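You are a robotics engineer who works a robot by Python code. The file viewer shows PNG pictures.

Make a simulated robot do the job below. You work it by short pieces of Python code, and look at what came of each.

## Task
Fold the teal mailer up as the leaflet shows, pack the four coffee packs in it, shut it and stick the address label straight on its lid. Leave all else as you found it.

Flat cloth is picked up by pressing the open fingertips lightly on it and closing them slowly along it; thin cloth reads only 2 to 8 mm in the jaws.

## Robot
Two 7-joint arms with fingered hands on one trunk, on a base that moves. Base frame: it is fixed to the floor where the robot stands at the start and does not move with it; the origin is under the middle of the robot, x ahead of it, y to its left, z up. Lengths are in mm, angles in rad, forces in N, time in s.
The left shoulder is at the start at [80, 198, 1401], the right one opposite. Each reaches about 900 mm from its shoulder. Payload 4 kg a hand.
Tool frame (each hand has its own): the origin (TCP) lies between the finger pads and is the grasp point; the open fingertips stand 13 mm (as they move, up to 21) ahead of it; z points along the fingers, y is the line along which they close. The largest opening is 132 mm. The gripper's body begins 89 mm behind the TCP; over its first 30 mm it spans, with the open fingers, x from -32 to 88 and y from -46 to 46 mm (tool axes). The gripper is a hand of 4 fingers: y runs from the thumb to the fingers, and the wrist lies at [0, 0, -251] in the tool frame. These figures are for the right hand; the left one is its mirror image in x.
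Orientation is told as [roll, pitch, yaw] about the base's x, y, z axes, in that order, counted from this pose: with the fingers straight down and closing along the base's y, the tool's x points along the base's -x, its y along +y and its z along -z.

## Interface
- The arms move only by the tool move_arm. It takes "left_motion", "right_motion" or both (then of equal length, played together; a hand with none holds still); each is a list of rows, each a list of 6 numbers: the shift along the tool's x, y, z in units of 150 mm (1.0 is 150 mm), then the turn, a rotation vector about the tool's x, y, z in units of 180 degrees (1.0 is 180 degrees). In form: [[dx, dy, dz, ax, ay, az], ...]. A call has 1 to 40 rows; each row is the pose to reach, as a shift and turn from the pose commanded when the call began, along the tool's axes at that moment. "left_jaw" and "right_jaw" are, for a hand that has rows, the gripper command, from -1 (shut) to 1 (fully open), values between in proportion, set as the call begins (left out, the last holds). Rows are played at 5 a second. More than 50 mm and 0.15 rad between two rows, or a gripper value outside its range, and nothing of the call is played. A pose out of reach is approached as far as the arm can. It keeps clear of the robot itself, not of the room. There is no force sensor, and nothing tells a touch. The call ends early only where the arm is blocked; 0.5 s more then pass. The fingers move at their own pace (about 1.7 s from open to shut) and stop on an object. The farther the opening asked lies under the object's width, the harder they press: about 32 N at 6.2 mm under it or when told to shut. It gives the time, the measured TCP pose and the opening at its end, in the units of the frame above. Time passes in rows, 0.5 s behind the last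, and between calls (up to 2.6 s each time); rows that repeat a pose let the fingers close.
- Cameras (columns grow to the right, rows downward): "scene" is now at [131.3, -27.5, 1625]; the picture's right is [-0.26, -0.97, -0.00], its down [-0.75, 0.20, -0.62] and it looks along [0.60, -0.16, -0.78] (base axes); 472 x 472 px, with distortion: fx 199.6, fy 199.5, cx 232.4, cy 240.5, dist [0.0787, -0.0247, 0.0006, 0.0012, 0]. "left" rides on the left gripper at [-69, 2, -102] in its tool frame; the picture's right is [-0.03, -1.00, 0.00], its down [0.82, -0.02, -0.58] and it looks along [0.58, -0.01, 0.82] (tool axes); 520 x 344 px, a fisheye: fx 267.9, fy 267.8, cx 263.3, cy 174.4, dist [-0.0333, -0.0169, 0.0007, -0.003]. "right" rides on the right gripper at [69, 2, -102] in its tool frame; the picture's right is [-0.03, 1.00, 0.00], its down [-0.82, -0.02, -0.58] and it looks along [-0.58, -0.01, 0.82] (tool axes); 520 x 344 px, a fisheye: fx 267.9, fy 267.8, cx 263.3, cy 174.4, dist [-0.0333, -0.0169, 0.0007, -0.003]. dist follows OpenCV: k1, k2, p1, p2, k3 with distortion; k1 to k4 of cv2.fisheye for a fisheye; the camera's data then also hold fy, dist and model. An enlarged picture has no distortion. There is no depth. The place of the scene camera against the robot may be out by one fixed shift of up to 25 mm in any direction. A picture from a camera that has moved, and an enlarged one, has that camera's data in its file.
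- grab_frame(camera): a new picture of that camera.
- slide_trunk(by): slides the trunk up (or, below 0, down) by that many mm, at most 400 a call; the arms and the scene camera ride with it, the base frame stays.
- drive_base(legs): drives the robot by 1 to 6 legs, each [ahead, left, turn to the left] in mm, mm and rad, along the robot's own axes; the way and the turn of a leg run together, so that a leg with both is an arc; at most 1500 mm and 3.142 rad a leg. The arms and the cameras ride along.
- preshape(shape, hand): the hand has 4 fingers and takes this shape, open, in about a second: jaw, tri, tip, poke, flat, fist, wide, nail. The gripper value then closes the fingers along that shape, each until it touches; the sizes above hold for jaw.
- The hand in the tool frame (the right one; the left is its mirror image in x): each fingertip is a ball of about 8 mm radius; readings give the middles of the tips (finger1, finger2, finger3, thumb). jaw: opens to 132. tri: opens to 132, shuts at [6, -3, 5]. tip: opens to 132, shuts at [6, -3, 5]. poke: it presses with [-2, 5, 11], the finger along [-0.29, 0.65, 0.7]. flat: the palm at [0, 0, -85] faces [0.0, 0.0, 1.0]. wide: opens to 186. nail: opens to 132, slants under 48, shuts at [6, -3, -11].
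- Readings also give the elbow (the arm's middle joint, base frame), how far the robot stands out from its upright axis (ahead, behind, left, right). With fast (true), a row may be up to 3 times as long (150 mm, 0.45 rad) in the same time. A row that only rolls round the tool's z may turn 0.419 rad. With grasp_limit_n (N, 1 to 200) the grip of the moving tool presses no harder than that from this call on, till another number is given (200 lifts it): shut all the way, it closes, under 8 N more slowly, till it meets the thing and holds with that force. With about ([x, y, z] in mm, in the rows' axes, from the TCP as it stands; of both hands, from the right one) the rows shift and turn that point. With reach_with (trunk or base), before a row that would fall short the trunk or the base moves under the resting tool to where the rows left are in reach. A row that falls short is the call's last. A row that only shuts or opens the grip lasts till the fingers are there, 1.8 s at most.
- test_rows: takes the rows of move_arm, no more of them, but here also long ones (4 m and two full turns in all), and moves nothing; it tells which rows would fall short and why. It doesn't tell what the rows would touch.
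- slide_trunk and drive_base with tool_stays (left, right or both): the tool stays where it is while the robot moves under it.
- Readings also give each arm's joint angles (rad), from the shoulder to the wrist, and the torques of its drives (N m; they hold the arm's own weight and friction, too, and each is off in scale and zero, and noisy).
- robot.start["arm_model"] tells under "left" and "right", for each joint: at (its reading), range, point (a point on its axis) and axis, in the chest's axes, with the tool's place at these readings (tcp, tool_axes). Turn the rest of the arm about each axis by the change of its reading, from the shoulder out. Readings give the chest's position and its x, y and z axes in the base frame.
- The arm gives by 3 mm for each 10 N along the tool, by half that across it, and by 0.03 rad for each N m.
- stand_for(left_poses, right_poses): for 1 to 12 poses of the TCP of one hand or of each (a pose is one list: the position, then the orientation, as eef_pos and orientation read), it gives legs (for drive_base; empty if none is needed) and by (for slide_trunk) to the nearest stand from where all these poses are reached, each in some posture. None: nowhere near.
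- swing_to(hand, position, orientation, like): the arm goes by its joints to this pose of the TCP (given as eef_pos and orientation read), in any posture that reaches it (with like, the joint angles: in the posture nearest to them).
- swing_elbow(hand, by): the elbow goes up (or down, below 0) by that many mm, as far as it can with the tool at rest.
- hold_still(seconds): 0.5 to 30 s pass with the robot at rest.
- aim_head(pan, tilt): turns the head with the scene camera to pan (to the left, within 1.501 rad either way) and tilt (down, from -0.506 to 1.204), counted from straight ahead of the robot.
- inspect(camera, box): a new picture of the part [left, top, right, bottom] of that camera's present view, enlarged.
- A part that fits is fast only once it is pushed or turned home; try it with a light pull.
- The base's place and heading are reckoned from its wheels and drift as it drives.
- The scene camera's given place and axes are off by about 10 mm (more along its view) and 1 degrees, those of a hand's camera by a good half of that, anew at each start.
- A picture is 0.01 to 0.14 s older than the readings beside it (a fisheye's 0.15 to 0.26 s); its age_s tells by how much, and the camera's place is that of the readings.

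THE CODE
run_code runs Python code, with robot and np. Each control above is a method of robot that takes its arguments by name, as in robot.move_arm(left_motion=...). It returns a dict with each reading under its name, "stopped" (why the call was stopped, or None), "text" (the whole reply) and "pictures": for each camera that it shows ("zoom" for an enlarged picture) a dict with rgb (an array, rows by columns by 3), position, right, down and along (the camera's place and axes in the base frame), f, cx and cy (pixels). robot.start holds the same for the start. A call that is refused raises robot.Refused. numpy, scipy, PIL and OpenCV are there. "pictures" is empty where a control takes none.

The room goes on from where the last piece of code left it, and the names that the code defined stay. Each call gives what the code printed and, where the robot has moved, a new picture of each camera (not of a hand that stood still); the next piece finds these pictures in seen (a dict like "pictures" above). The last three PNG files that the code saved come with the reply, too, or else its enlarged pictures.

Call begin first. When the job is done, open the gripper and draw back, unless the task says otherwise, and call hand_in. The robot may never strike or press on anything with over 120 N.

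Request:
begin()

```text
The code runs in /workdir/runs/start0.
t: 0.0
left_eef_pos: [633.7, 64.1, 1104.3]
left_orientation: [-0.001, 0.0, -0.001]
left_grip_width: 131.9
left_shape: jaw
left_fingertips: [[-18.0, 73.5, 4.9], [17.7, 73.7, 5.6], [17.9, -74.0, 5.4], [-18.8, -74.0, 4.9]]
left_joint angles: [-0.237, 0.627, 0.791, 0.539, 2.114, 2.557, -2.361]
left_joint torques: [0.53, 11.86, 9.46, 7.25, 0.11, -0.01, -0.05]
left_elbow: [339.3, 133.8, 1274.5]
right_eef_pos: [361.5, -388.0, 1055.2]
right_orientation: [0.0, -0.001, 0.001]
right_grip_width: 131.7
right_shape: jaw
right_fingertips: [[18.3, 73.9, 4.4], [-18.1, 73.8, 4.2], [-17.9, -74.7, 4.8], [18.1, -73.2, 4.6]]
right_joint angles: [0.599, -0.717, 1.663, 1.08, 1.96, 2.738, -0.209]
right_joint torques: [-0.77, 6.47, 13.19, 5.49, -0.01, 0.0, -0.08]
right_elbow: [119.8, -222.9, 1207.8]
trunk travel left (down, up): [-811.0, 29.0]
robot x, y, heading: [-0.4, 2.5, -0.0]
stands out: [728.0, 275.0, 279.0, 471.0]
chest position: [2.1, -2.8, 1402.5]
chest axes: [[1.0, 0.0, -0.0024], [0.0, 1.0, 0.0008], [0.0024, -0.0008, 1.0]]
head pan, tilt: [-0.264, 0.894]
at 0 s; pictures: scene, right, left
```

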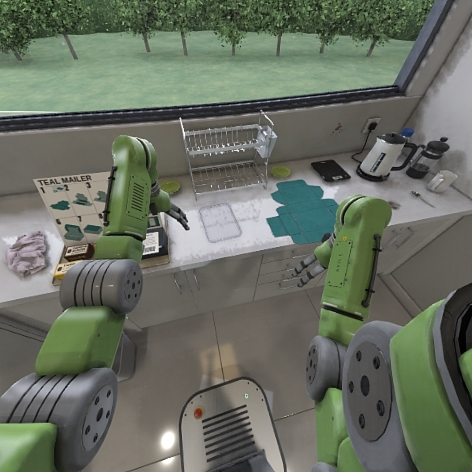

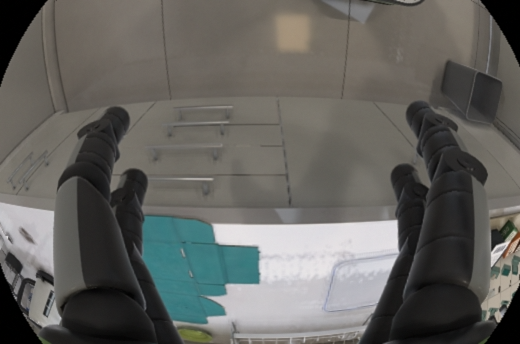

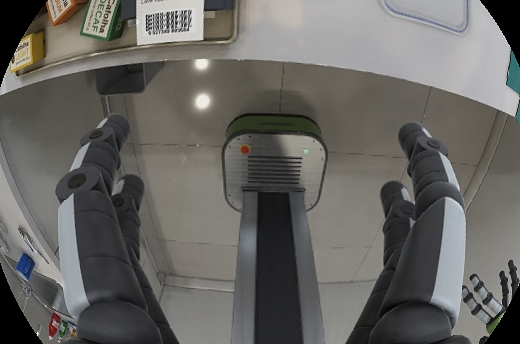

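```python
import json
from PIL import Image
print(robot.start.keys())
print({k:v for k,v in robot.start.items() if k not in('pictures','text')})
for c,p in robot.start['pictures'].items():
    print(c,{k:(v if k!='rgb' else v.shape) for k,v in p.items()})
r=robot.inspect(camera='scene',box=[20,160,130,270])
r=robot.inspect(camera='scene',box=[250,160,360,270])
r=robot.inspect(camera='scene',box=[40,200,180,300])
```

```text
dict_keys(['stopped', 'text', 't', 'left_eef_pos', 'left_orientation', 'left_grip_width', 'left_shape', 'left_fingertips', 'left_joint angles', 'left_joint torques', 'left_elbow', 'right_eef_pos', 'right_orientation', 'right_grip_width', 'right_shape', 'right_fingertips', 'right_joint angles', 'right_joint torques', 'right_elbow', 'trunk travel left (down, up)', 'robot x, y, heading', 'stands out', 'chest position', 'chest axes', 'head pan, tilt', 'pictures', 'arm_model'])
{'stopped': None, 't': 0.0, 'left_eef_pos': [633.7, 64.1, 1104.3], 'left_orientation': [-0.001, 0.0, -0.001], 'left_grip_width': 131.9, 'left_shape': 'jaw', 'left_fingertips': [[-18.0, 73.5, 4.9], [17.7, 73.7, 5.6], [17.9, -74.0, 5.4], [-18.8, -74.0, 4.9]], 'left_joint angles': [-0.237, 0.627, 0.791, 0.539, 2.114, 2.557, -2.361], 'left_joint torques': [0.53, 11.86, 9.46, 7.25, 0.11, -0.01, -0.05], 'left_elbow': [339.3, 133.8, 1274.5], 'right_eef_pos': [361.5, -388.0, 1055.2], 'right_orientation': [0.0, -0.001, 0.001], 'right_grip_width': 131.7, 'right_shape': 'jaw', 'right_fingertips': [[18.3, 73.9, 4.4], [-18.1, 73.8, 4.2], [-17.9, -74.7, 4.8], [18.1, -73.2, 4.6]], 'right_joint angles': [0.599, -0.717, 1.663, 1.08, 1.96, 2.738, -0.209], 'right_joint torques': [-0.77, 6.47, 13.19, 5.49, -0.01, 0.0, -0.08], 'right_elbow': [119.8, -222.9, 1207.8], 'trunk travel left (down, up)': [-811.0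, 29.0], 'robot x, y, heading': [-0.4, 2.5, -0.0], 'stands out': [728.0, 275.0, 279.0, 471.0], 'chest position': [2.1, -2.8, 1402.5], 'chest axes': [[1.0, 0.0, -0.0024], [0.0, 1.0, 0.0008], [0.0024, -0.0008, 1.0]], 'head pan, tilt': [-0.264, 0.894], 'arm_model': {'left': {'at': [-0.23719, 0.62727, 0.79133, 0.53843, 2.11272, 2.55673, -2.3623], 'range': [[-1.8675, 1.8675], [-1.15192, 2.16421], [-0.45379, 1.65806], [0.03491, 2.56563], [-2.86234, 2.86234], [-2.86234, 2.86234], [-3.00197, 3.00197]], 'point': [[76.5, 198.7, 100.2], [76.7, 198.6, 0.2], [172.8, 175.3, -135.6], [339.5, 135.0, -125.0], [440.6, 110.6, -121.3], [627.2, 65.5, -42.7], [627.5, 65.4, -112.7]], 'axis': [[-0.0024, 0.0008, 1.0], [-0.235, -0.972, 0.0002], [-0.235, -0.972, 0.0002], [-0.235, -0.972, 0.0002], [-0.8995, 0.2174, -0.379], [-0.6181, 0.6091, 0.4969], [-0.0041, 0.0013, 1.0]], 'slides': [False, False, False, False, False, False, False], 'tcp': [628.2, 65.2, -294.0], 'tool_axes': [[-1.0, -0.0002, -0.0041], [-0.0002, 1.0, -0.0013], [0.0041, -0.0013, -1.0]]}, 'right': {'at': [0.59865, -0.71698, 1.66312, 1.08106, 1.95948, 2.73842, -0.21014], 'range': [[-1.8675, 1.8675], [-1.15192, 2.16421], [-0.45379, 1.65806], [0.03491, 2.56563], [-2.86234, 2.86234], [-2.86234, 2.86234], [-3.00197, 3.00197]], 'point': [[76.5, -196.4, 100.5], [76.7, -196.4, 0.5], [-14.2, -134.4, -126.4], [115.9, -223.1, -195.0], [201.4, -281.4, -184.1], [355.1, -386.3, -92.2], [355.3, -386.3, -162.2]], 'axis': [[0.0024, -0.0008, -1.0], [-0.5635, -0.8261, -0.0007], [-0.5635, -0.8261, -0.0007], [-0.5635, -0.8261, -0.0007], [0.7405, -0.5055, 0.4428], [0.8488, -0.1812, -0.4968], [0.0039, -0.0008, -1.0]], 'slides': [False, False, False, False, False, False, False], 'tcp': [356.0, -386.5, -343.5], 'tool_axes': [[-1.0, 0.0002, -0.0039], [0.0002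, 1.0, -0.0008], [0.0039, -0.0008, -1.0]]}}}
scene {'position': array([ 131.3,  -27.5, 1625. ]), 'right': array([-2.604e-01, -9.655e-01, -1.000e-04]), 'down': array([-0.7544,  0.2036, -0.624 ]), 'along': array([ 0.6025, -0.1624, -0.7814]), 'f': 199.6, 'cx': 232.4, 'cy': 240.5, 'fy': 199.5, 'dist': array([ 0.0787, -0.0247,  0.0006,  0.0012,  0.    ]), 'model': 'radial', 'age_s': 0.09, 'rgb': (472, 472, 3)}
right {'position': array([ 292.8, -385.7, 1156.6]), 'right': array([ 2.450e-02,  9.997e-01, -4.000e-04]), 'down': array([ 0.817 , -0.0197,  0.5764]), 'along': array([ 0.5762, -0.0144, -0.8171]), 'f': 267.9, 'cx': 263.3, 'cy': 174.4, 'fy': 267.8, 'dist': array([-0.0333, -0.0169,  0.0007, -0.003 ]), 'model': 'fisheye', 'age_s': 0.209, 'rgb': (344, 520, 3)}
left {'position': array([ 702.3,   65.4, 1206. ]), 'right': array([ 2.570e-02, -9.997e-01, -8.000e-04]), 'down': array([-0.8154, -0.0214,  0.5785]), 'along': array([-0.5783, -0.0142, -0.8157]), 'f': 267.9, 'cx': 263.3, 'cy': 174.4, 'fy': 267.8, 'dist': array([-0.0333, -0.0169,  0.0007, -0.003 ]), 'model': 'fisheye', 'age_s': 0.193, 'rgb': (344, 520, 3)}
at 0 s; pictures: 002_zoom.png, 003_zoom.png, 004_zoom.png
```

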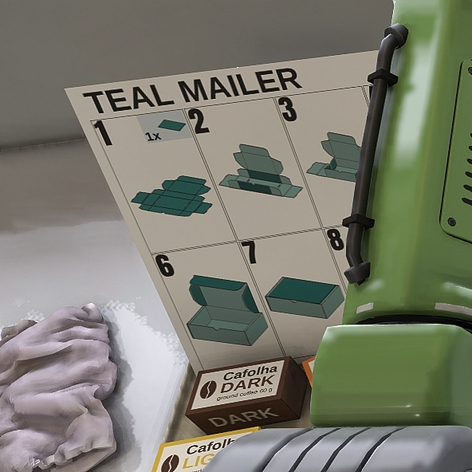

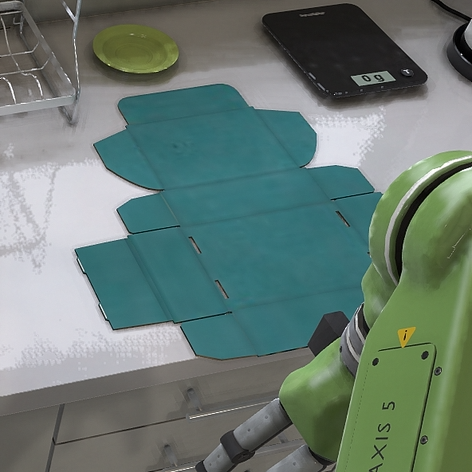

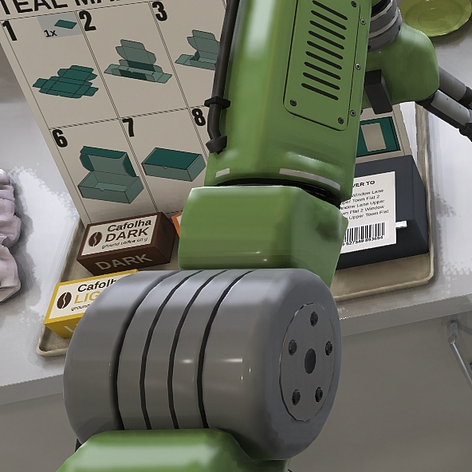

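```python
import cv2, time
from scipy.spatial.transform import Rotation as Rot
from scipy.optimize import least_squares
np.set_printoptions(precision=3,suppress=True,linewidth=160)
R0=np.diag([-1.,1,-1])
def ori2R(o): return Rot.from_euler('xyz',o).as_matrix()@R0
def R2ori(R): return Rot.from_matrix(R@R0.T).as_euler('xyz')
S={'last':robot.start}
CMD={}
def upd(r):
    S['last']=r
    return r
def pose(h):
    r=S['last']; return np.array(r[h+'_eef_pos'],float),ori2R(r[h+'_orientation'])
for h in('left','right'): CMD[h]=pose(h)
def sync(h=None):
    for k in ([h] if h else ['left','right']): CMD[k]=pose(k)
def brief(r=None):
    r=r or S['last']
    print('t',r['t'],'stopped',r['stopped'])
    for h in('left','right'):
        print(' ',h,r[h+'_eef_pos'],r[h+'_orientation'],'w',r[h+'_grip_width'],r[h+'_shape'],'q',r[h+'_joint angles'],'elb',r[h+'_elbow'])
def interp(p0,Ra,p1,Rb,step=40,rstep=0.12,n=None):
    rv=Rot.from_matrix(Ra.T@Rb).as_rotvec()
    if n is None: n=max(1,int(np.ceil(max(np.linalg.norm(p1-p0)/step,np.linalg.norm(rv)/rstep))))
    return [(p0+(p1-p0)*i/n,Ra@Rot.from_rotvec(rv*i/n).as_matrix()) for i in range(1,n+1)]
def rows_of(h,poses):
    p0,Ra=CMD[h]
    return [list(np.r_[Ra.T@(p-p0)/150,Rot.from_matrix(Ra.T@R).as_rotvec()/np.pi]) for p,R in poses]
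def play(L=None,Rr=None,lj=None,rj=None,**kw):
    # absolute pose lists
    n=max(len(L or []),len(Rr or []))
    if L: L=L+[L[-1]]*(n-len(L))
    if Rr: Rr=Rr+[Rr[-1]]*(n-len(Rr))
    for i in range(0,n,40):
        a=dict(kw)
        if L:
            a['left_motion']=rows_of('left',L[i:i+40])
            if lj is not None: a['left_jaw']=lj
        if Rr:
            a['right_motion']=rows_of('right',Rr[i:i+40])
            if rj is not None: a['right_jaw']=rj
        r=upd(robot.move_arm(**a))
        if L: CMD['left']=L[i:i+40][-1]
        if Rr: CMD['right']=Rr[i:i+40][-1]
        if r['stopped']:
            print('STOPPED',r['stopped']); print(r['text'][:600])
            if L: sync('left')
            if Rr: sync('right')
            return r
    for h,P in(('left',L),('right',Rr)):
        if P:
            p,R=pose(h); e=p-CMD[h][0]; er=Rot.from_matrix(R@CMD[h][1].T).as_rotvec()
            if np.linalg.norm(e)>3 or np.linalg.norm(er)>0.03: print('dev',h,e,er)
    return r
def path(h,wps,step=40,rstep=0.12):
    p,R=CMD[h]; out=[]
    for w in wps:
        p1=np.array(w[0],float); R1=R if w[1] is None else w[1]
        st=w[2] if len(w)>2 else step
        out+=interp(p,R,p1,R1,st,rstep); p,R=p1,R1
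    return out
def go(h,p,R=None,jaw=None,step=40,rstep=0.12,**kw):
    P=path(h,[(p,R)],step,rstep)
    return play(L=P,lj=jaw,**kw) if h=='left' else play(Rr=P,rj=jaw,**kw)
def gow(h,wps,jaw=None,step=40,rstep=0.12,**kw):
    P=path(h,wps,step,rstep)
    return play(L=P,lj=jaw,**kw) if h=='left' else play(Rr=P,rj=jaw,**kw)
def camR(c): 
    M=np.array([c['right'],c['down'],c['along']],float).T
    u,s,vt=np.linalg.svd(M); return u@vt
def Kof(c): return np.array([[c['f'],0,c['cx']],[0,c.get('fy',c['f']),c['cy']],[0,0,1.]])
def ray(c,uv):
    uv=np.array(uv,float).reshape(-1,1,2); K=Kof(c)
    m=c.get('model'); d=c.get('dist')
    if m=='fisheye': n=cv2.fisheye.undistortPoints(uv,K,np.array(d,float))
    elif d is not None and np.any(d): n=cv2.undistortPointsIter(uv,K,np.array(d,float),None,None,(3,50,1e-9))
    else: n=(uv-K[:2,2])/np.array([K[0,0],K[1,1]])
    n=n.reshape(-1,2); v=np.c_[n,np.ones(len(n))]@camR(c).T
    return v/np.linalg.norm(v,axis=1,keepdims=True)
def onz(c,uv,z):
    v=ray(c,uv); o=np.array(c['position'],float)
    return o+v*((z-o[2])/v[:,2:3])
def proj(c,P):
    P=np.array(P,float).reshape(-1,3); X=(P-np.array(c['position']))@camR(c); K=Kof(c)
    m=c.get('model'); d=c.get('dist')
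    if m=='fisheye':
        r=np.hypot(X[:,0],X[:,1])+1e-9; th=np.arctan2(r,X[:,2]); td=th*(1+d[0]*th**2+d[1]*th**4+d[2]*th**6+d[3]*th**8)
        n=X[:,:2]*(td/r)[:,None]
    else:
        n=X[:,:2]/X[:,2:3]
        if d is not None and np.any(d):
            r2=(n**2).sum(1); x,y=n.T; k=1+d[0]*r2+d[1]*r2**2+d[4]*r2**3
            n=np.c_[x*k+2*d[2]*x*y+d[3]*(r2+2*x*x),y*k+d[2]*(r2+2*y*y)+2*d[3]*x*y]
    return n*np.array([K[0,0],K[1,1]])+K[:2,2]
def tri(obs):
    A=np.zeros((3,3));b=np.zeros(3);L=[]
    for c,uv in obs:
        v=ray(c,uv)[0];o=np.array(c['position']);M=np.eye(3)-np.outer(v,v);A+=M;b+=M@o;L.append((M,o))
    X=np.linalg.solve(A,b); return X,[round(float(np.linalg.norm(M@(X-o))),1) for M,o in L]
def zoom(cam,box):
    return robot.inspect(camera=cam,box=[int(x) for x in box])['pictures']['zoom']
def grab(cam): return robot.grab_frame(camera=cam)['pictures'][cam]
def save(img,name): Image.fromarray(img).save(name)
r=go('left',[450,330,1200])
brief()
print(r['text'])
```

```text
dev left [  88.4 -126.8  -46.4] [0.    0.002 0.   ]
t 1.6 stopped None
  left [538.4, 203.2, 1153.6] [-0.001, 0.002, -0.001] w 131.9 jaw q [0.012, 0.016, 1.58, 0.464, 1.857, 2.85, -2.869] elb [247.4, 203.6, 1295.6]
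  right [362.3, -388.6, 1054.5] [0.002, 0.001, 0.001] w 131.7 jaw q [0.597, -0.656, 1.511, 1.169, 1.963, 2.733, -0.206] elb [118.8, -225.3, 1208.7]
t: 1.6
left_eef_pos: [538.4, 203.2, 1153.6]
left_orientation: [-0.001, 0.002, -0.001]
left_grip_width: 131.9
left_shape: jaw
left_fingertips: [[-18.0, 73.5, 4.9], [17.7, 73.7, 5.6], [17.9, -74.0, 5.4], [-18.8, -74.0, 4.9]]
left_joint angles: [0.012, 0.016, 1.58, 0.464, 1.857, 2.85, -2.869]
left_joint torques: [0.23, 8.34, 9.54, 7.38, -0.02, 0.06, -0.14]
left_elbow: [247.4, 203.6, 1295.6]
left hand out of reach, approached as far as the arm can: row 5 (row 5: joint 3, 6 at its end (1 is at the shoulder); short by 11.0 mm and 0.0 rad)
right_eef_pos: [362.3, -388.6, 1054.5]
right_orientation: [0.002, 0.001, 0.001]
right_grip_width: 131.7
right_shape: jaw
right_fingertips: [[18.3, 73.9, 4.4], [-18.1, 73.8, 4.2], [-17.9, -74.7, 4.8], [18.1, -73.2, 4.6]]
right_joint angles: [0.597, -0.656, 1.511, 1.169, 1.963, 2.733, -0.206]
right_joint torques: [-0.71, 6.25, 13.31, 6.39, 0.06, -0.12, -0.07]
right_elbow: [118.8, -225.3, 1208.7]
left joints allow a turn about the tool's z of: [0.0, -5.76]
trunk travel left (down, up): [-811.0, 29.0]
robot x, y, heading: [-0.4, 2.5, -0.0]
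stands out: [634.0, 275.0, 286.0, 471.0]
chest position: [2.7, -0.9, 1422.9]
chest axes: [[1.0, 0.0, -0.0022], [0.0, 1.0, 0.0005], [0.0022, -0.0005, 1.0]]
head pan, tilt: [-0.264, 0.894]
at 2 s; pictures: scene, left
```

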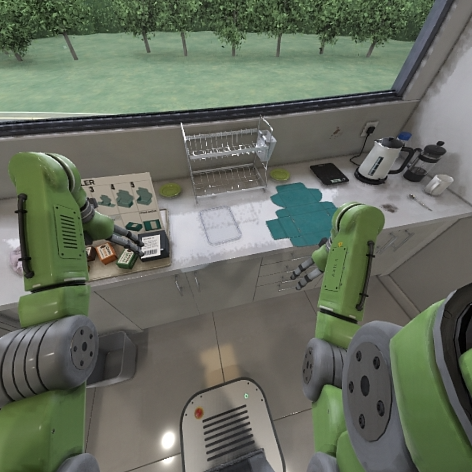

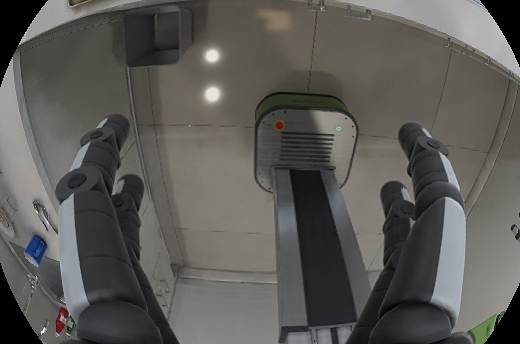

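```python
def play(L=None,Rr=None,lj=None,rj=None,**kw):
    n=max(len(L or []),len(Rr or []))
    if L: L=L+[L[-1]]*(n-len(L))
    if Rr: Rr=Rr+[Rr[-1]]*(n-len(Rr))
    for i in range(0,n,40):
        a=dict(kw)
        if L:
            a['left_motion']=rows_of('left',L[i:i+40])
            if lj is not None: a['left_jaw']=lj
        if Rr:
            a['right_motion']=rows_of('right',Rr[i:i+40])
            if rj is not None: a['right_jaw']=rj
        r=upd(robot.move_arm(**a))
        if L: CMD['left']=L[i:i+40][-1]
        if Rr: CMD['right']=Rr[i:i+40][-1]
        short=[l for l in r['text'].split('\n') if 'out of reach' in l or 'short' in l]
        if r['stopped'] or short:
            print('STOPPED',r['stopped'],short)
            if L: sync('left')
            if Rr: sync('right')
            r['bad']=True
            return r
    for h,P in(('left',L),('right',Rr)):
        if P:
            p,R=pose(h); e=p-CMD[h][0]; er=Rot.from_matrix(R@CMD[h][1].T).as_rotvec()
            if np.linalg.norm(e)>3 or np.linalg.norm(er)>0.03: print('dev',h,e,er)
    r['bad']=False
    return r
sync()
r=gow('left',[([520,203,1130],ori2R([0,0,1.5])),([400,400,1080],ori2R([0,0,3.1]))])
brief()
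z=zoom('scene',[30,160,180,290])
```

```text
t 7.7 stopped None
  left [398.8, 400.8, 1079.5] [0.003, 0.002, 3.105] w 131.9 jaw q [0.571, -0.445, 1.489, 1.023, 1.833, 2.88, -0.349] elb [156.4, 249.4, 1217.2]
  right [361.8, -388.2, 1054.9] [0.0, 0.001, 0.001] w 131.7 jaw q [0.597, -0.654, 1.511, 1.168, 1.963, 2.733, -0.204] elb [122.8, -224.4, 1205.6]
at 8 s; pictures: scene, left, 008_zoom.png
```

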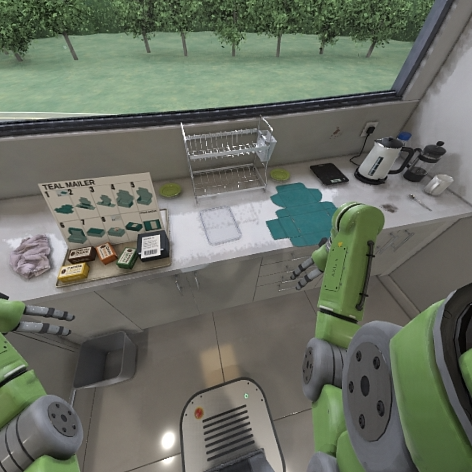

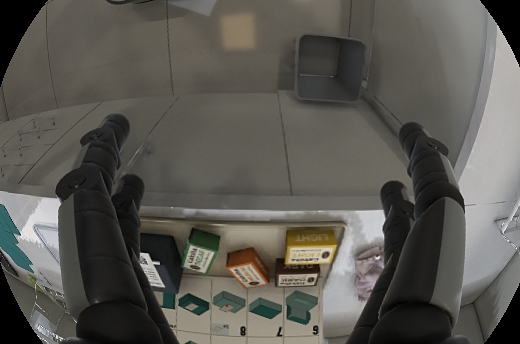

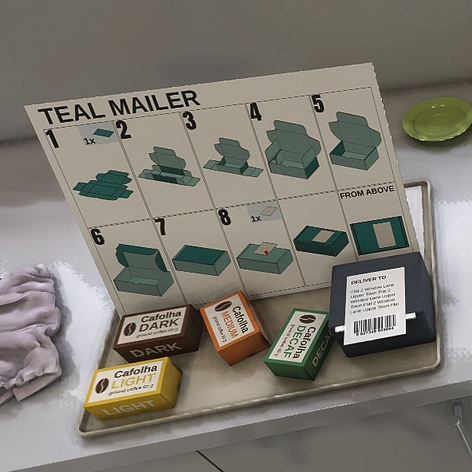

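```python
z1=zoom('scene',[45,180,105,240]);z2=zoom('scene',[100,175,165,240]);z3=zoom('scene',[120,215,180,275])
```

```text
at 8 s; pictures: 010_zoom.png, 011_zoom.png, 012_zoom.png
```

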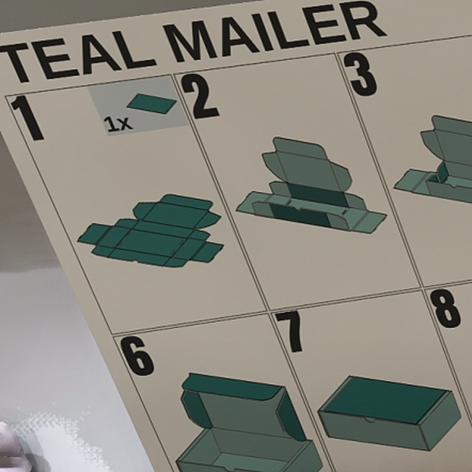

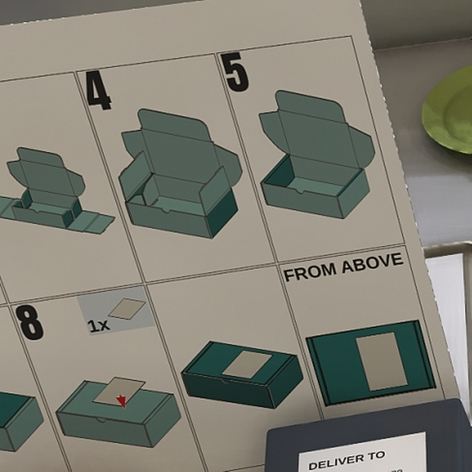

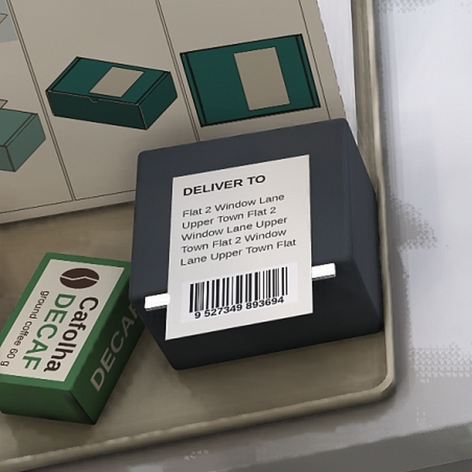

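```python
sc0=seen['scene']; l0=seen['left']
r=go('left',[560,330,1100],ori2R([0,0.2,3.14]))
brief()
l1=grab('left')
```

```text
t 9.8 stopped None
  left [558.6, 330.1, 1101.5] [-0.005, 0.198, 3.138] w 131.9 jaw q [0.3, 0.127, 0.853, 1.237, 2.026, 2.733, 0.124] elb [251.9, 249.6, 1190.8]
  right [362.1, -388.2, 1054.7] [0.0, 0.001, 0.001] w 131.7 jaw q [0.597, -0.656, 1.511, 1.169, 1.963, 2.733, -0.206] elb [118.6, -226.3, 1208.0]
at 10 s; pictures: scene, left
```

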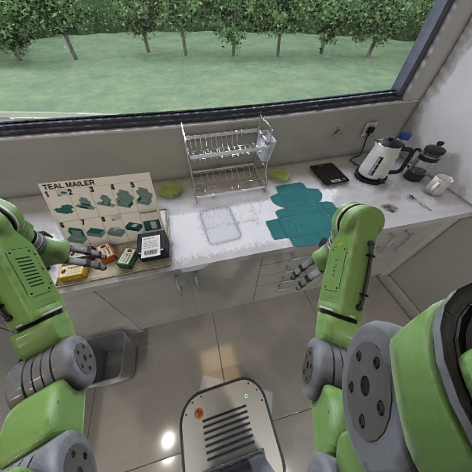

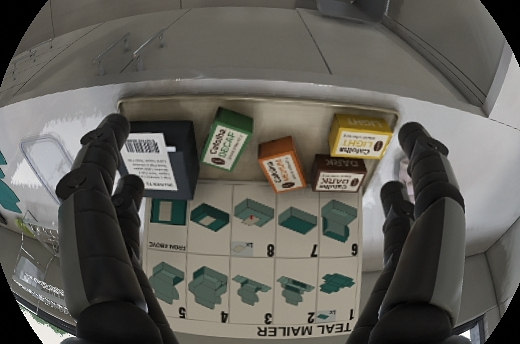

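```python
def rot180(z): return np.ascontiguousarray(z['rgb'][::-1,::-1])
def big(img,s=2): return cv2.resize(img,None,fx=s,fy=s,interpolation=cv2.INTER_CUBIC)
a=zoom('left',[265,255,365,325]); b=zoom('left',[145,245,275,325]); c=zoom('left',[225,185,365,260]); 
print(a['rgb'].shape)
save(big(rot180(a)),'a.png');save(big(rot180(b)),'b.png');save(big(rot180(c)),'c.png')
```

```text
(520, 520, 3)
at 10 s; pictures: a.png, b.png, c.png
```

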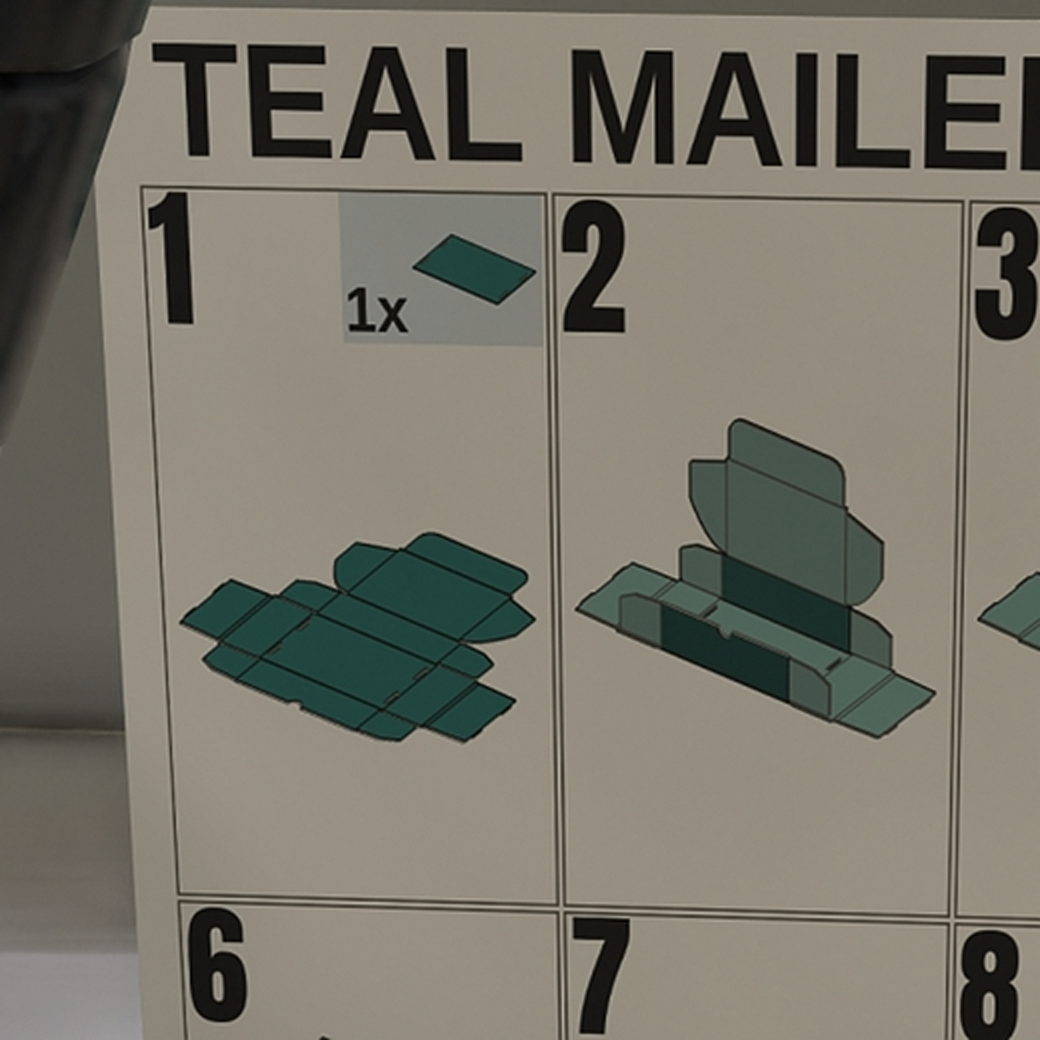

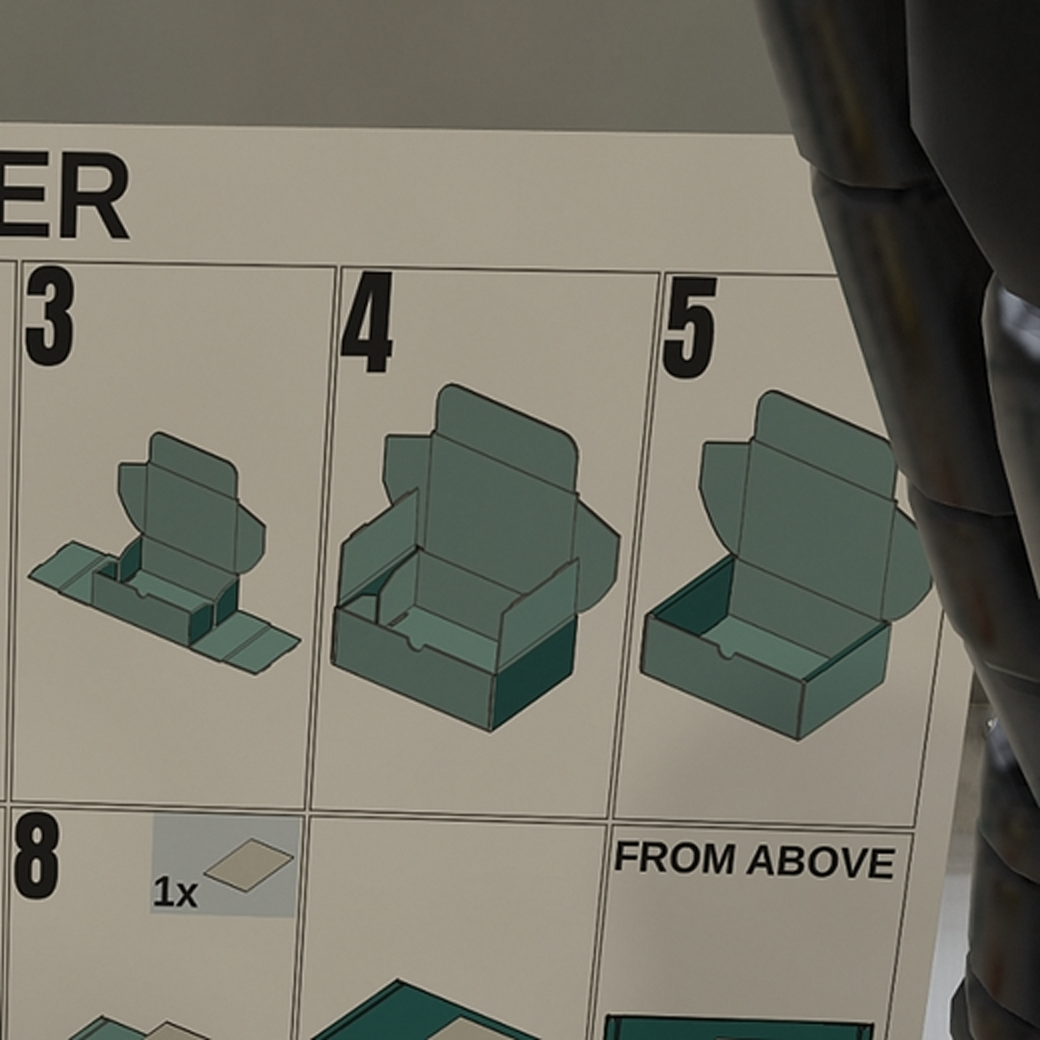

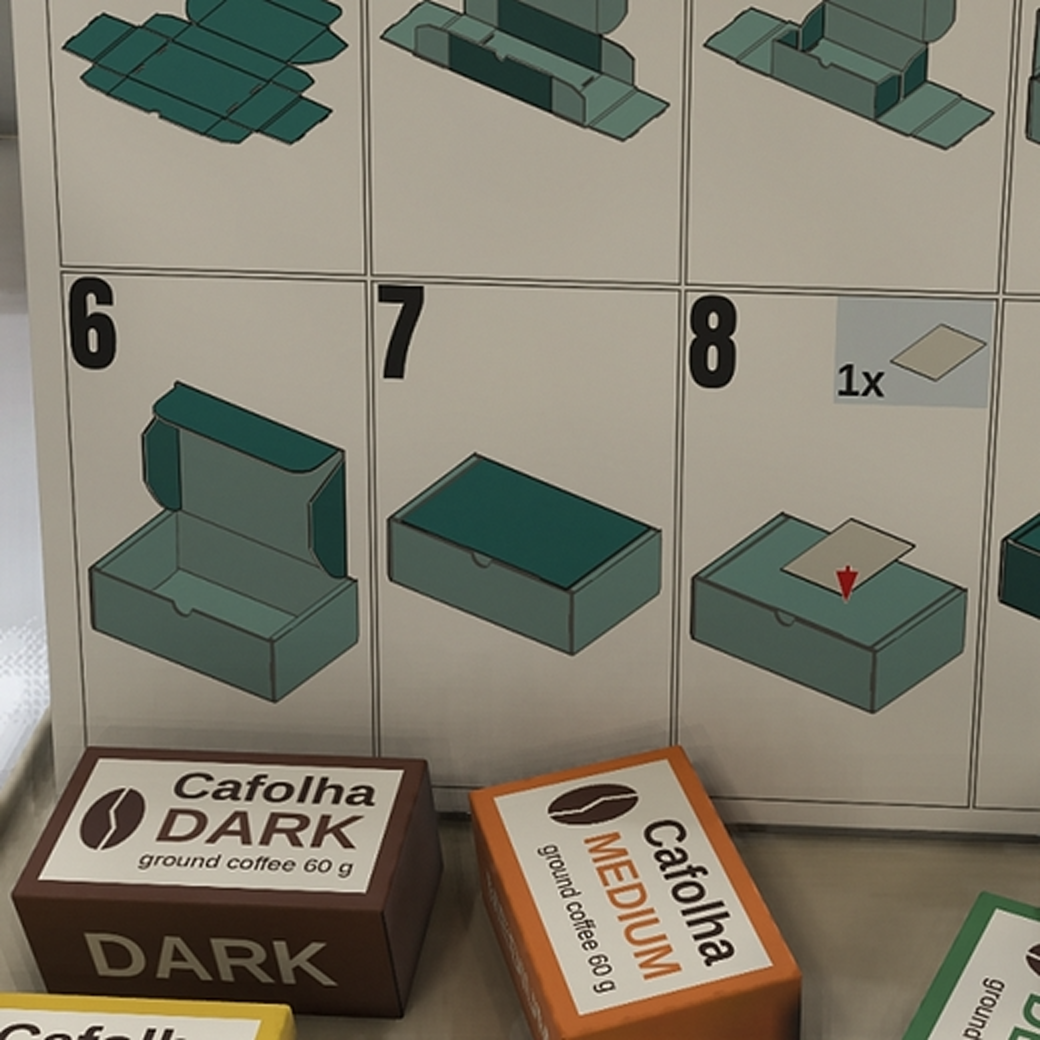

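```python
a2=zoom('left',[140,185,240,250]); b2=zoom('left',[105,110,205,210]); c2=zoom('left',[195,95,400,200]); 
save(big(rot180(a2)),'a.png');save(big(rot180(b2)),'b.png');save(big(rot180(c2)),'c.png')
```

```text
at 10 s; pictures: a.png, b.png, c.png
```

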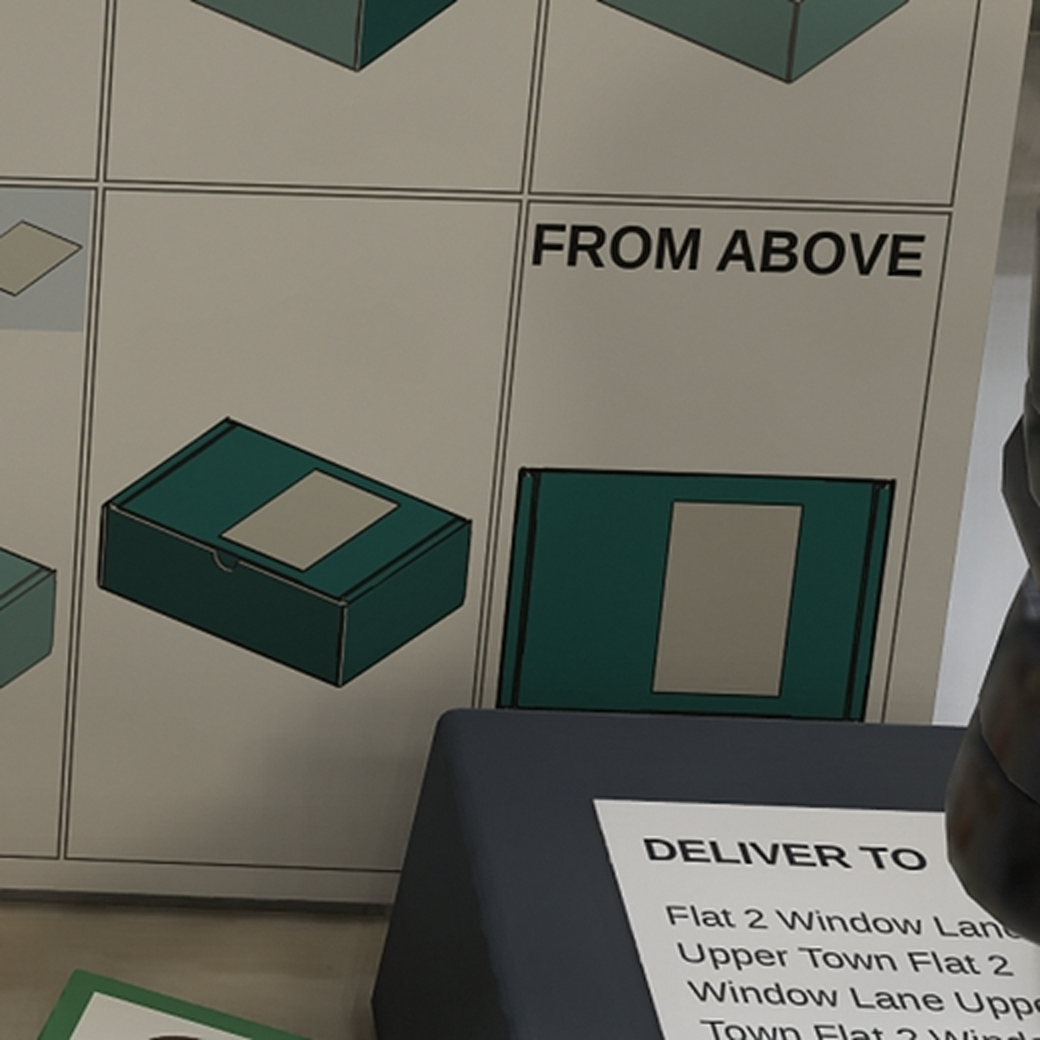

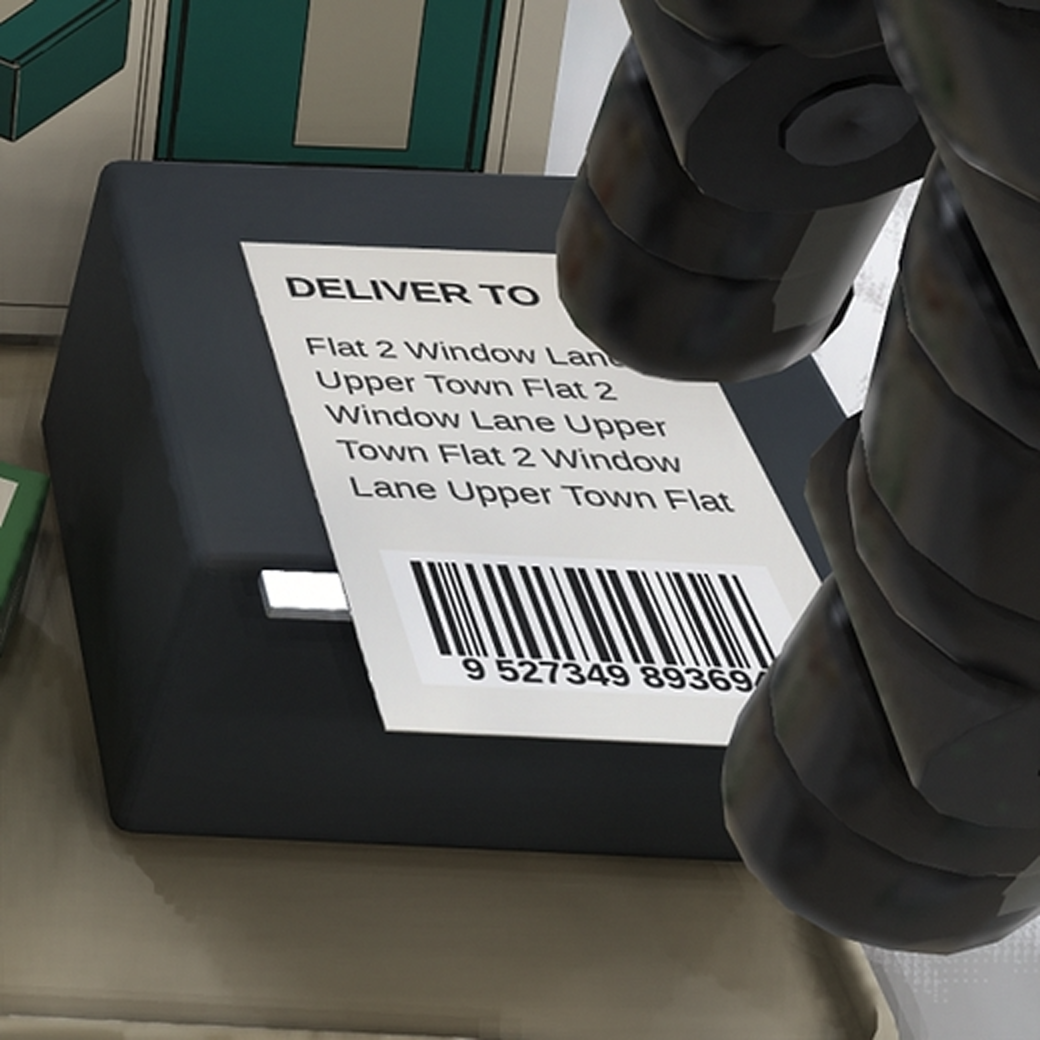

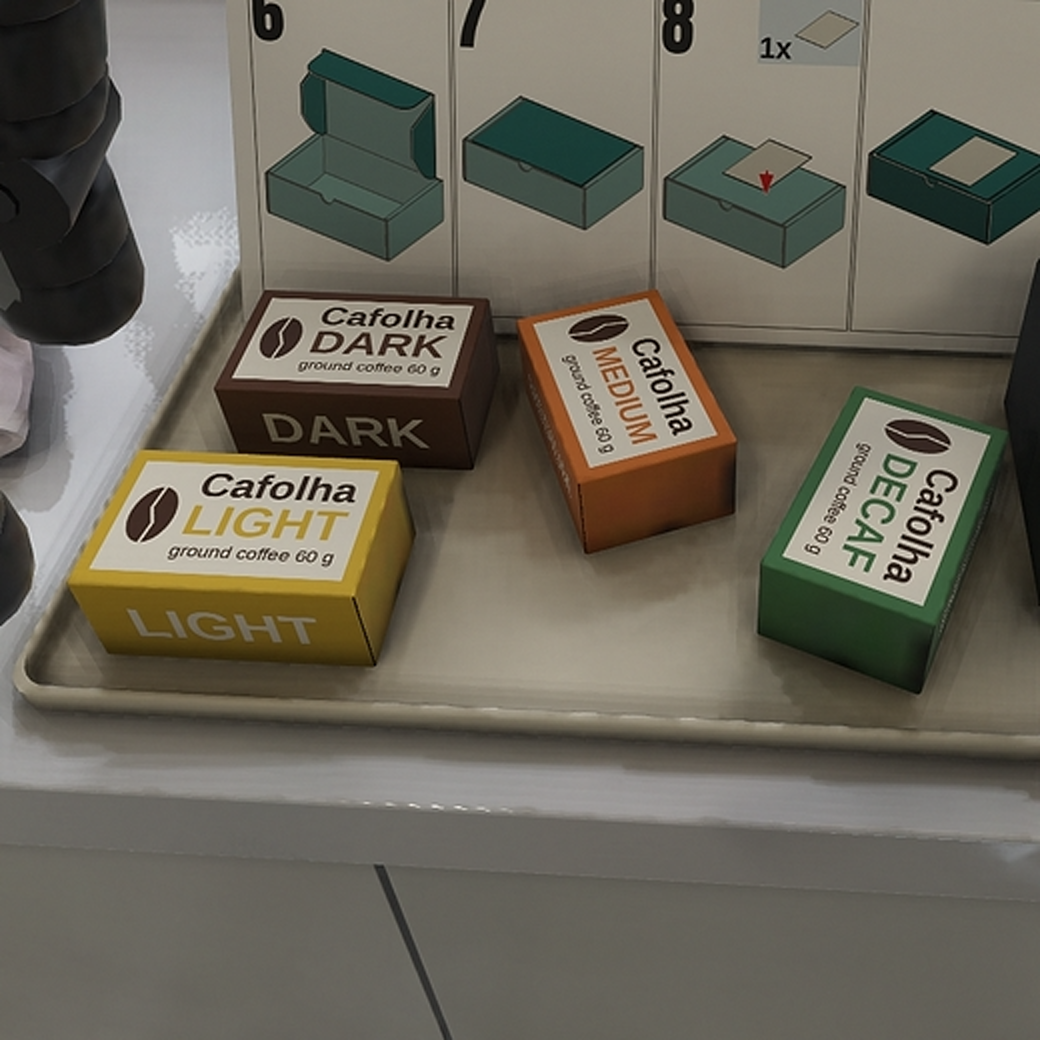

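```python
print(tri([(l0,(336,228)),(l1,(393,134))]))
print(tri([(l0,(346,222)),(l1,(401,111))]))
print(tri([(sc0,(56,287)),(l1,(401,111))]))
r=go('right',[540,-430,1100],ori2R([0,0.3,0]))
brief()
r1=grab('right')
```

```text
(array([709.241, 543.687, 847.092]), [13.9, 13.9])
(array([663.435, 544.267, 862.18 ]), [2.0, 2.0])
(array([ 523.647,  390.705, 1095.436]), [2.5, 2.5])
t 12.0 stopped None
  left [559.1, 329.7, 1101.3] [-0.005, 0.198, 3.138] w 131.9 jaw q [0.3, 0.122, 0.855, 1.243, 2.026, 2.733, 0.124] elb [251.1, 247.7, 1193.3]
  right [539.1, -428.7, 1101.0] [-0.003, 0.298, -0.008] w 131.7 jaw q [0.41, 0.642, 0.913, 0.202, 1.833, 2.731, -0.054] elb [328.9, -303.6, 1322.4]
at 12 s; pictures: scene, right
```

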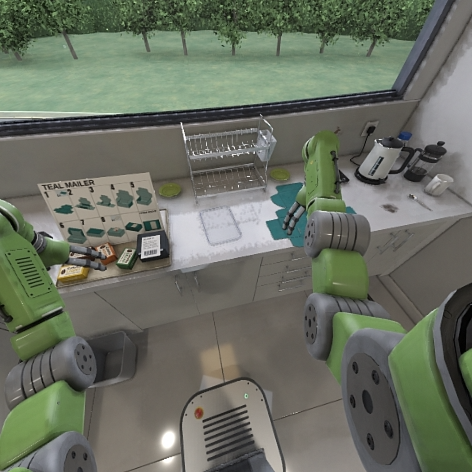

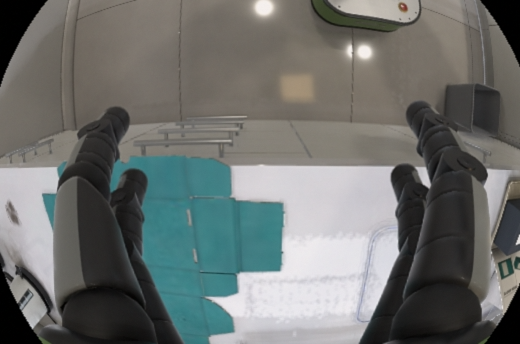

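```python
r=go('right',[380,-388,1080],ori2R([0,0,0]))
r=upd(robot.aim_head(pan=-1.2,tilt=1.0))
sc1=grab('scene')
save(big(sc1['rgb']),'a.png')
print(tri([(sc0,(266,220)),(r1,(283,270))]))
print(tri([(robot.start['pictures']['right'],(259,282)),(r1,(283,270))]))
print(tri([(robot.start['pictures']['right'],(258,247)),(r1,(284,203))]))
print(tri([(sc0,(274,238)),(r1,(284,203))]))
```

```text
dev right [-1.9  2.1  2.3] [-0.001 -0.004 -0.   ]
(array([ 806.27 , -400.897,  864.751]), [13.6, 13.6])
(array([ 808.063, -404.734,  839.747]), [3.3, 3.3])
(array([ 672.603, -403.031,  846.691]), [1.7, 1.7])
(array([ 675.834, -396.865,  870.224]), [13.6, 13.6])
at 15 s; pictures: scene, right, a.png
```

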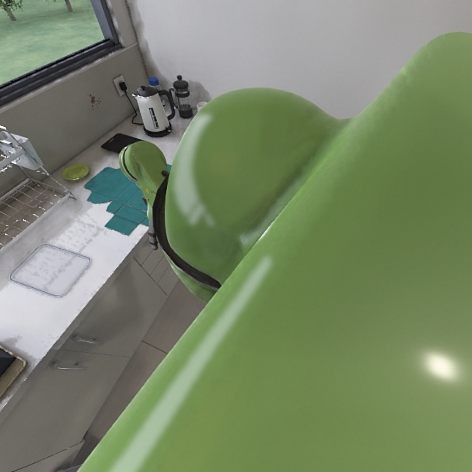

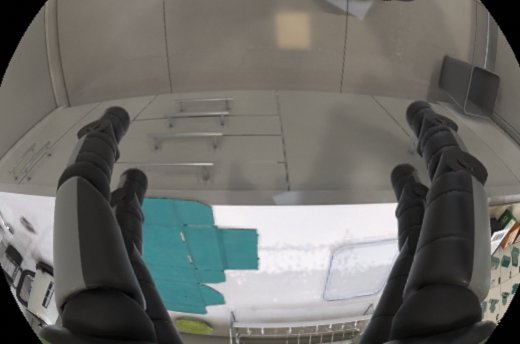

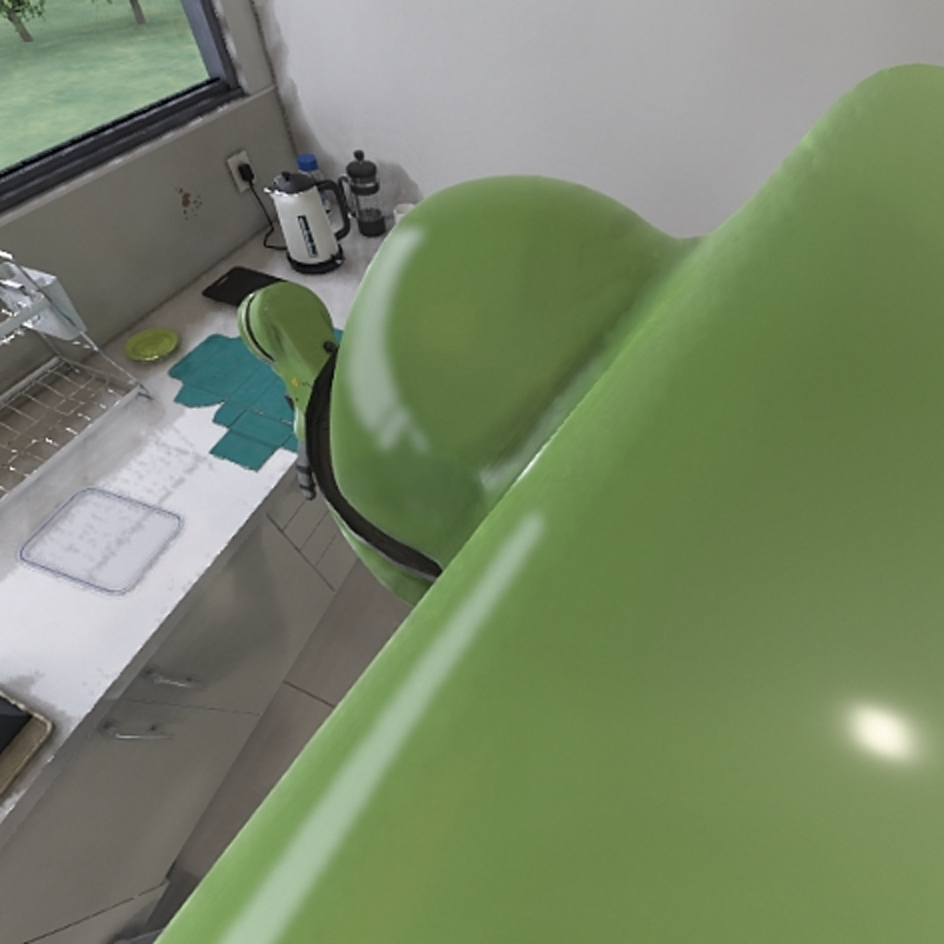

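```python
r2=seen['right']
print('wall corner',onz(r2,[(62,105),(50,50),(45,0),(280,92)],0))
print('counter edge',onz(r2,[(100,201),(260,205),(350,203)],848))
print('base',onz(sc0,[(235,377),(185,400),(265,385)],250))
AM=robot.start['arm_model']
def fk(h,q,full=False):
    m=AM[h]; R=np.eye(3); t=np.zeros(3); pts=[];axs=[]
    for i in range(7):
        a=np.array(m['axis'][i]);a=a/np.linalg.norm(a); p=np.array(m['point'][i])
        pts.append(R@p+t); axs.append(R@a)
        Ri=Rot.from_rotvec(a*(q[i]-m['at'][i])).as_matrix()
        t=t+R@(p-Ri@p); R=R@Ri
    P=R@np.array(m['tcp'])+t; RR=R@np.array(m['tool_axes']).T
    return (P,RR,np.array(pts),np.array(axs)) if full else (P,RR)
def chest():
    r=S['last']; return np.array(r['chest position']),np.array(r['chest axes']).T
for h in('left','right'):
    P,RR,pts,axs=fk(h,S['last'][h+'_joint angles'],True); c,C=chest()
    print(h,c+C@P,R2ori(C@RR),S['last'][h+'_eef_pos']); print(pts@C.T+c)
print(S['last']['text'])
```

```text
wall corner [[  619.076 -1566.058     0.   ]
 [  259.711 -1576.765     0.   ]
 [  -96.616 -1606.418     0.   ]
 [  688.232  -314.777     0.   ]]
counter edge [[ 601.828 -711.183  848.   ]
 [ 609.694 -396.095  848.   ]
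 [ 612.245 -239.255  848.   ]]
base [[ 246.456  -72.985  250.   ]
 [ 222.881  210.688  250.   ]
 [ 170.004 -224.387  250.   ]]
left [ 556.51   330.969 1101.114] [-0.003  0.203  3.14 ] [558.5, 330.2, 1101.6]
[[  79.7    198.8   1517.647]
 [  79.716  198.682 1417.647]
 [  99.895  204.734 1250.985]
 [ 253.53   252.199 1190.414]
 [ 348.486  281.641 1221.184]
 [ 505.834  330.425 1347.253]
 [ 519.949  330.587 1278.691]]
right [ 375.08  -384.487 1082.202] [-0.002 -0.004 -0.002] [378.2, -386.1, 1082.2]
[[  79.701 -196.3   1517.947]
 [  79.698 -196.301 1417.947]
 [  -6.352 -141.694 1284.441]
 [ 130.565 -228.914 1228.35 ]
 [ 217.796 -284.419 1240.091]
 [ 374.161 -383.908 1333.502]
 [ 374.366 -384.014 1263.502]]
t: 15.3
left_eef_pos: [558.5, 330.2, 1101.6]
left_orientation: [-0.005, 0.2, 3.138]
left_grip_width: 131.9
left_shape: jaw
left_fingertips: [[-18.0, 73.5, 4.9], [17.7, 73.7, 5.6], [17.9, -74.0, 5.4], [-18.8, -74.0, 4.9]]
left_joint angles: [0.3, 0.126, 0.873, 1.225, 2.014, 2.747, 0.112]
left_joint torques: [0.23, 8.16, 9.24, 6.6, 0.07, 0.0, -0.03]
left_elbow: [251.9, 253.4, 1189.1]
right_eef_pos: [378.2, -386.1, 1082.2]
right_orientation: [0.0, -0.002, 0.0]
right_grip_width: 131.7
right_shape: jaw
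right_fingertips: [[18.3, 73.9, 4.4], [-18.1, 73.8, 4.2], [-17.9, -74.7, 4.8], [18.1, -73.2, 4.6]]
right_joint angles: [0.567, -0.653, 1.679, 1.011, 1.939, 2.761, -0.197]
right_joint torques: [-0.67, 6.79, 14.09, 6.07, 0.06, -0.01, -0.1]
right_elbow: [132.3, -229.3, 1230.5]
trunk travel left (down, up): [-832.0, 8.0]
robot x, y, heading: [-0.4, 2.5, -0.0]
stands out: [588.0, 275.0, 413.0, 468.0]
chest position: [3.0, 0.1, 1417.6]
chest axes: [[1.0, 0.0, -0.002], [0.0, 1.0, 0.0], [0.002, 0.0, 1.0]]
head pan, tilt: [-1.203, 1.002]
at 15 s; pictures: none, as the robot has not moved
```

```python
r=go('left',[380,388,1080],ori2R([0,0,3.14]))
r=upd(robot.aim_head(pan=0,tilt=1.0))
r=upd(robot.drive_base(legs=[[0,-620,0],[200,0,0]]))
sync(); brief(); print(r['robot x, y, heading'])
```

```text
dev left [-3.2  0.1 -0.5] [-0.001 -0.006  0.001]
t 24.4 stopped None
  left [577.3, -216.3, 1078.7] [-0.003, 0.0, 3.141] w 131.9 jaw q [0.572, -0.567, 1.511, 1.124, 1.829, 2.88, -0.316] elb [336.1, -371.3, 1221.3]
  right [577.1, -990.9, 1081.2] [-0.003, 0.0, -0.001] w 131.7 jaw q [0.565, -0.639, 1.625, 1.042, 1.96, 2.738, -0.176] elb [328.8, -835.6, 1232.2]
[198.6, -604.3, 0.002]
at 24 s; pictures: scene, right, left
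```

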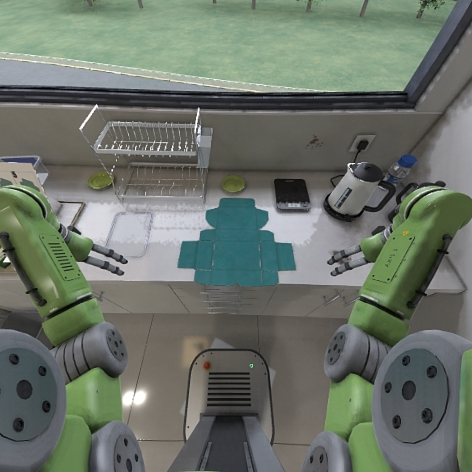

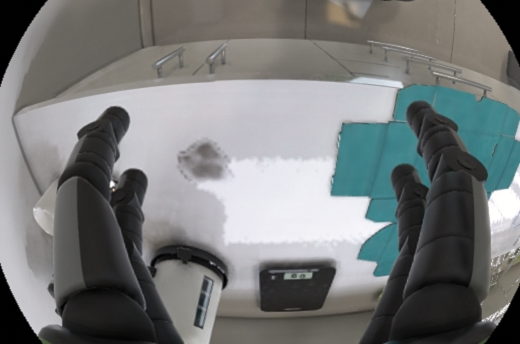

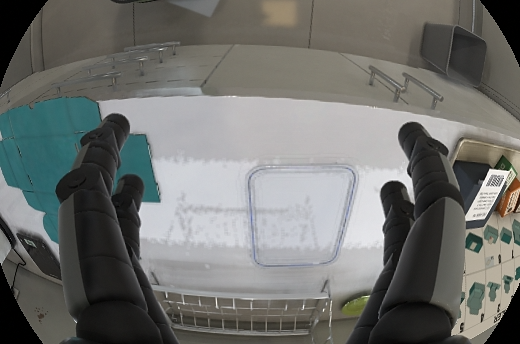

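```python
sA=zoom('scene',[172,180,302,310]); sB=zoom('scene',[172,225,242,295]); sC=zoom('scene',[232,225,302,295])
save(big(sA['rgb']),'a.png');save(big(sB['rgb']),'b.png');save(big(sC['rgb']),'c.png')
print({k:v for k,v in sA.items() if k!='rgb'})
```

```text
{'position': array([ 323.8, -605.7, 1642. ]), 'right': array([-0., -1.,  0.]), 'down': array([-0.844,  0.   , -0.537]), 'along': array([ 0.537, -0.   , -0.844]), 'f': 730.3, 'cx': 219.9, 'cy': 220.0, 'age_s': 0.079}
at 24 s; pictures: a.png, b.png, c.png
```

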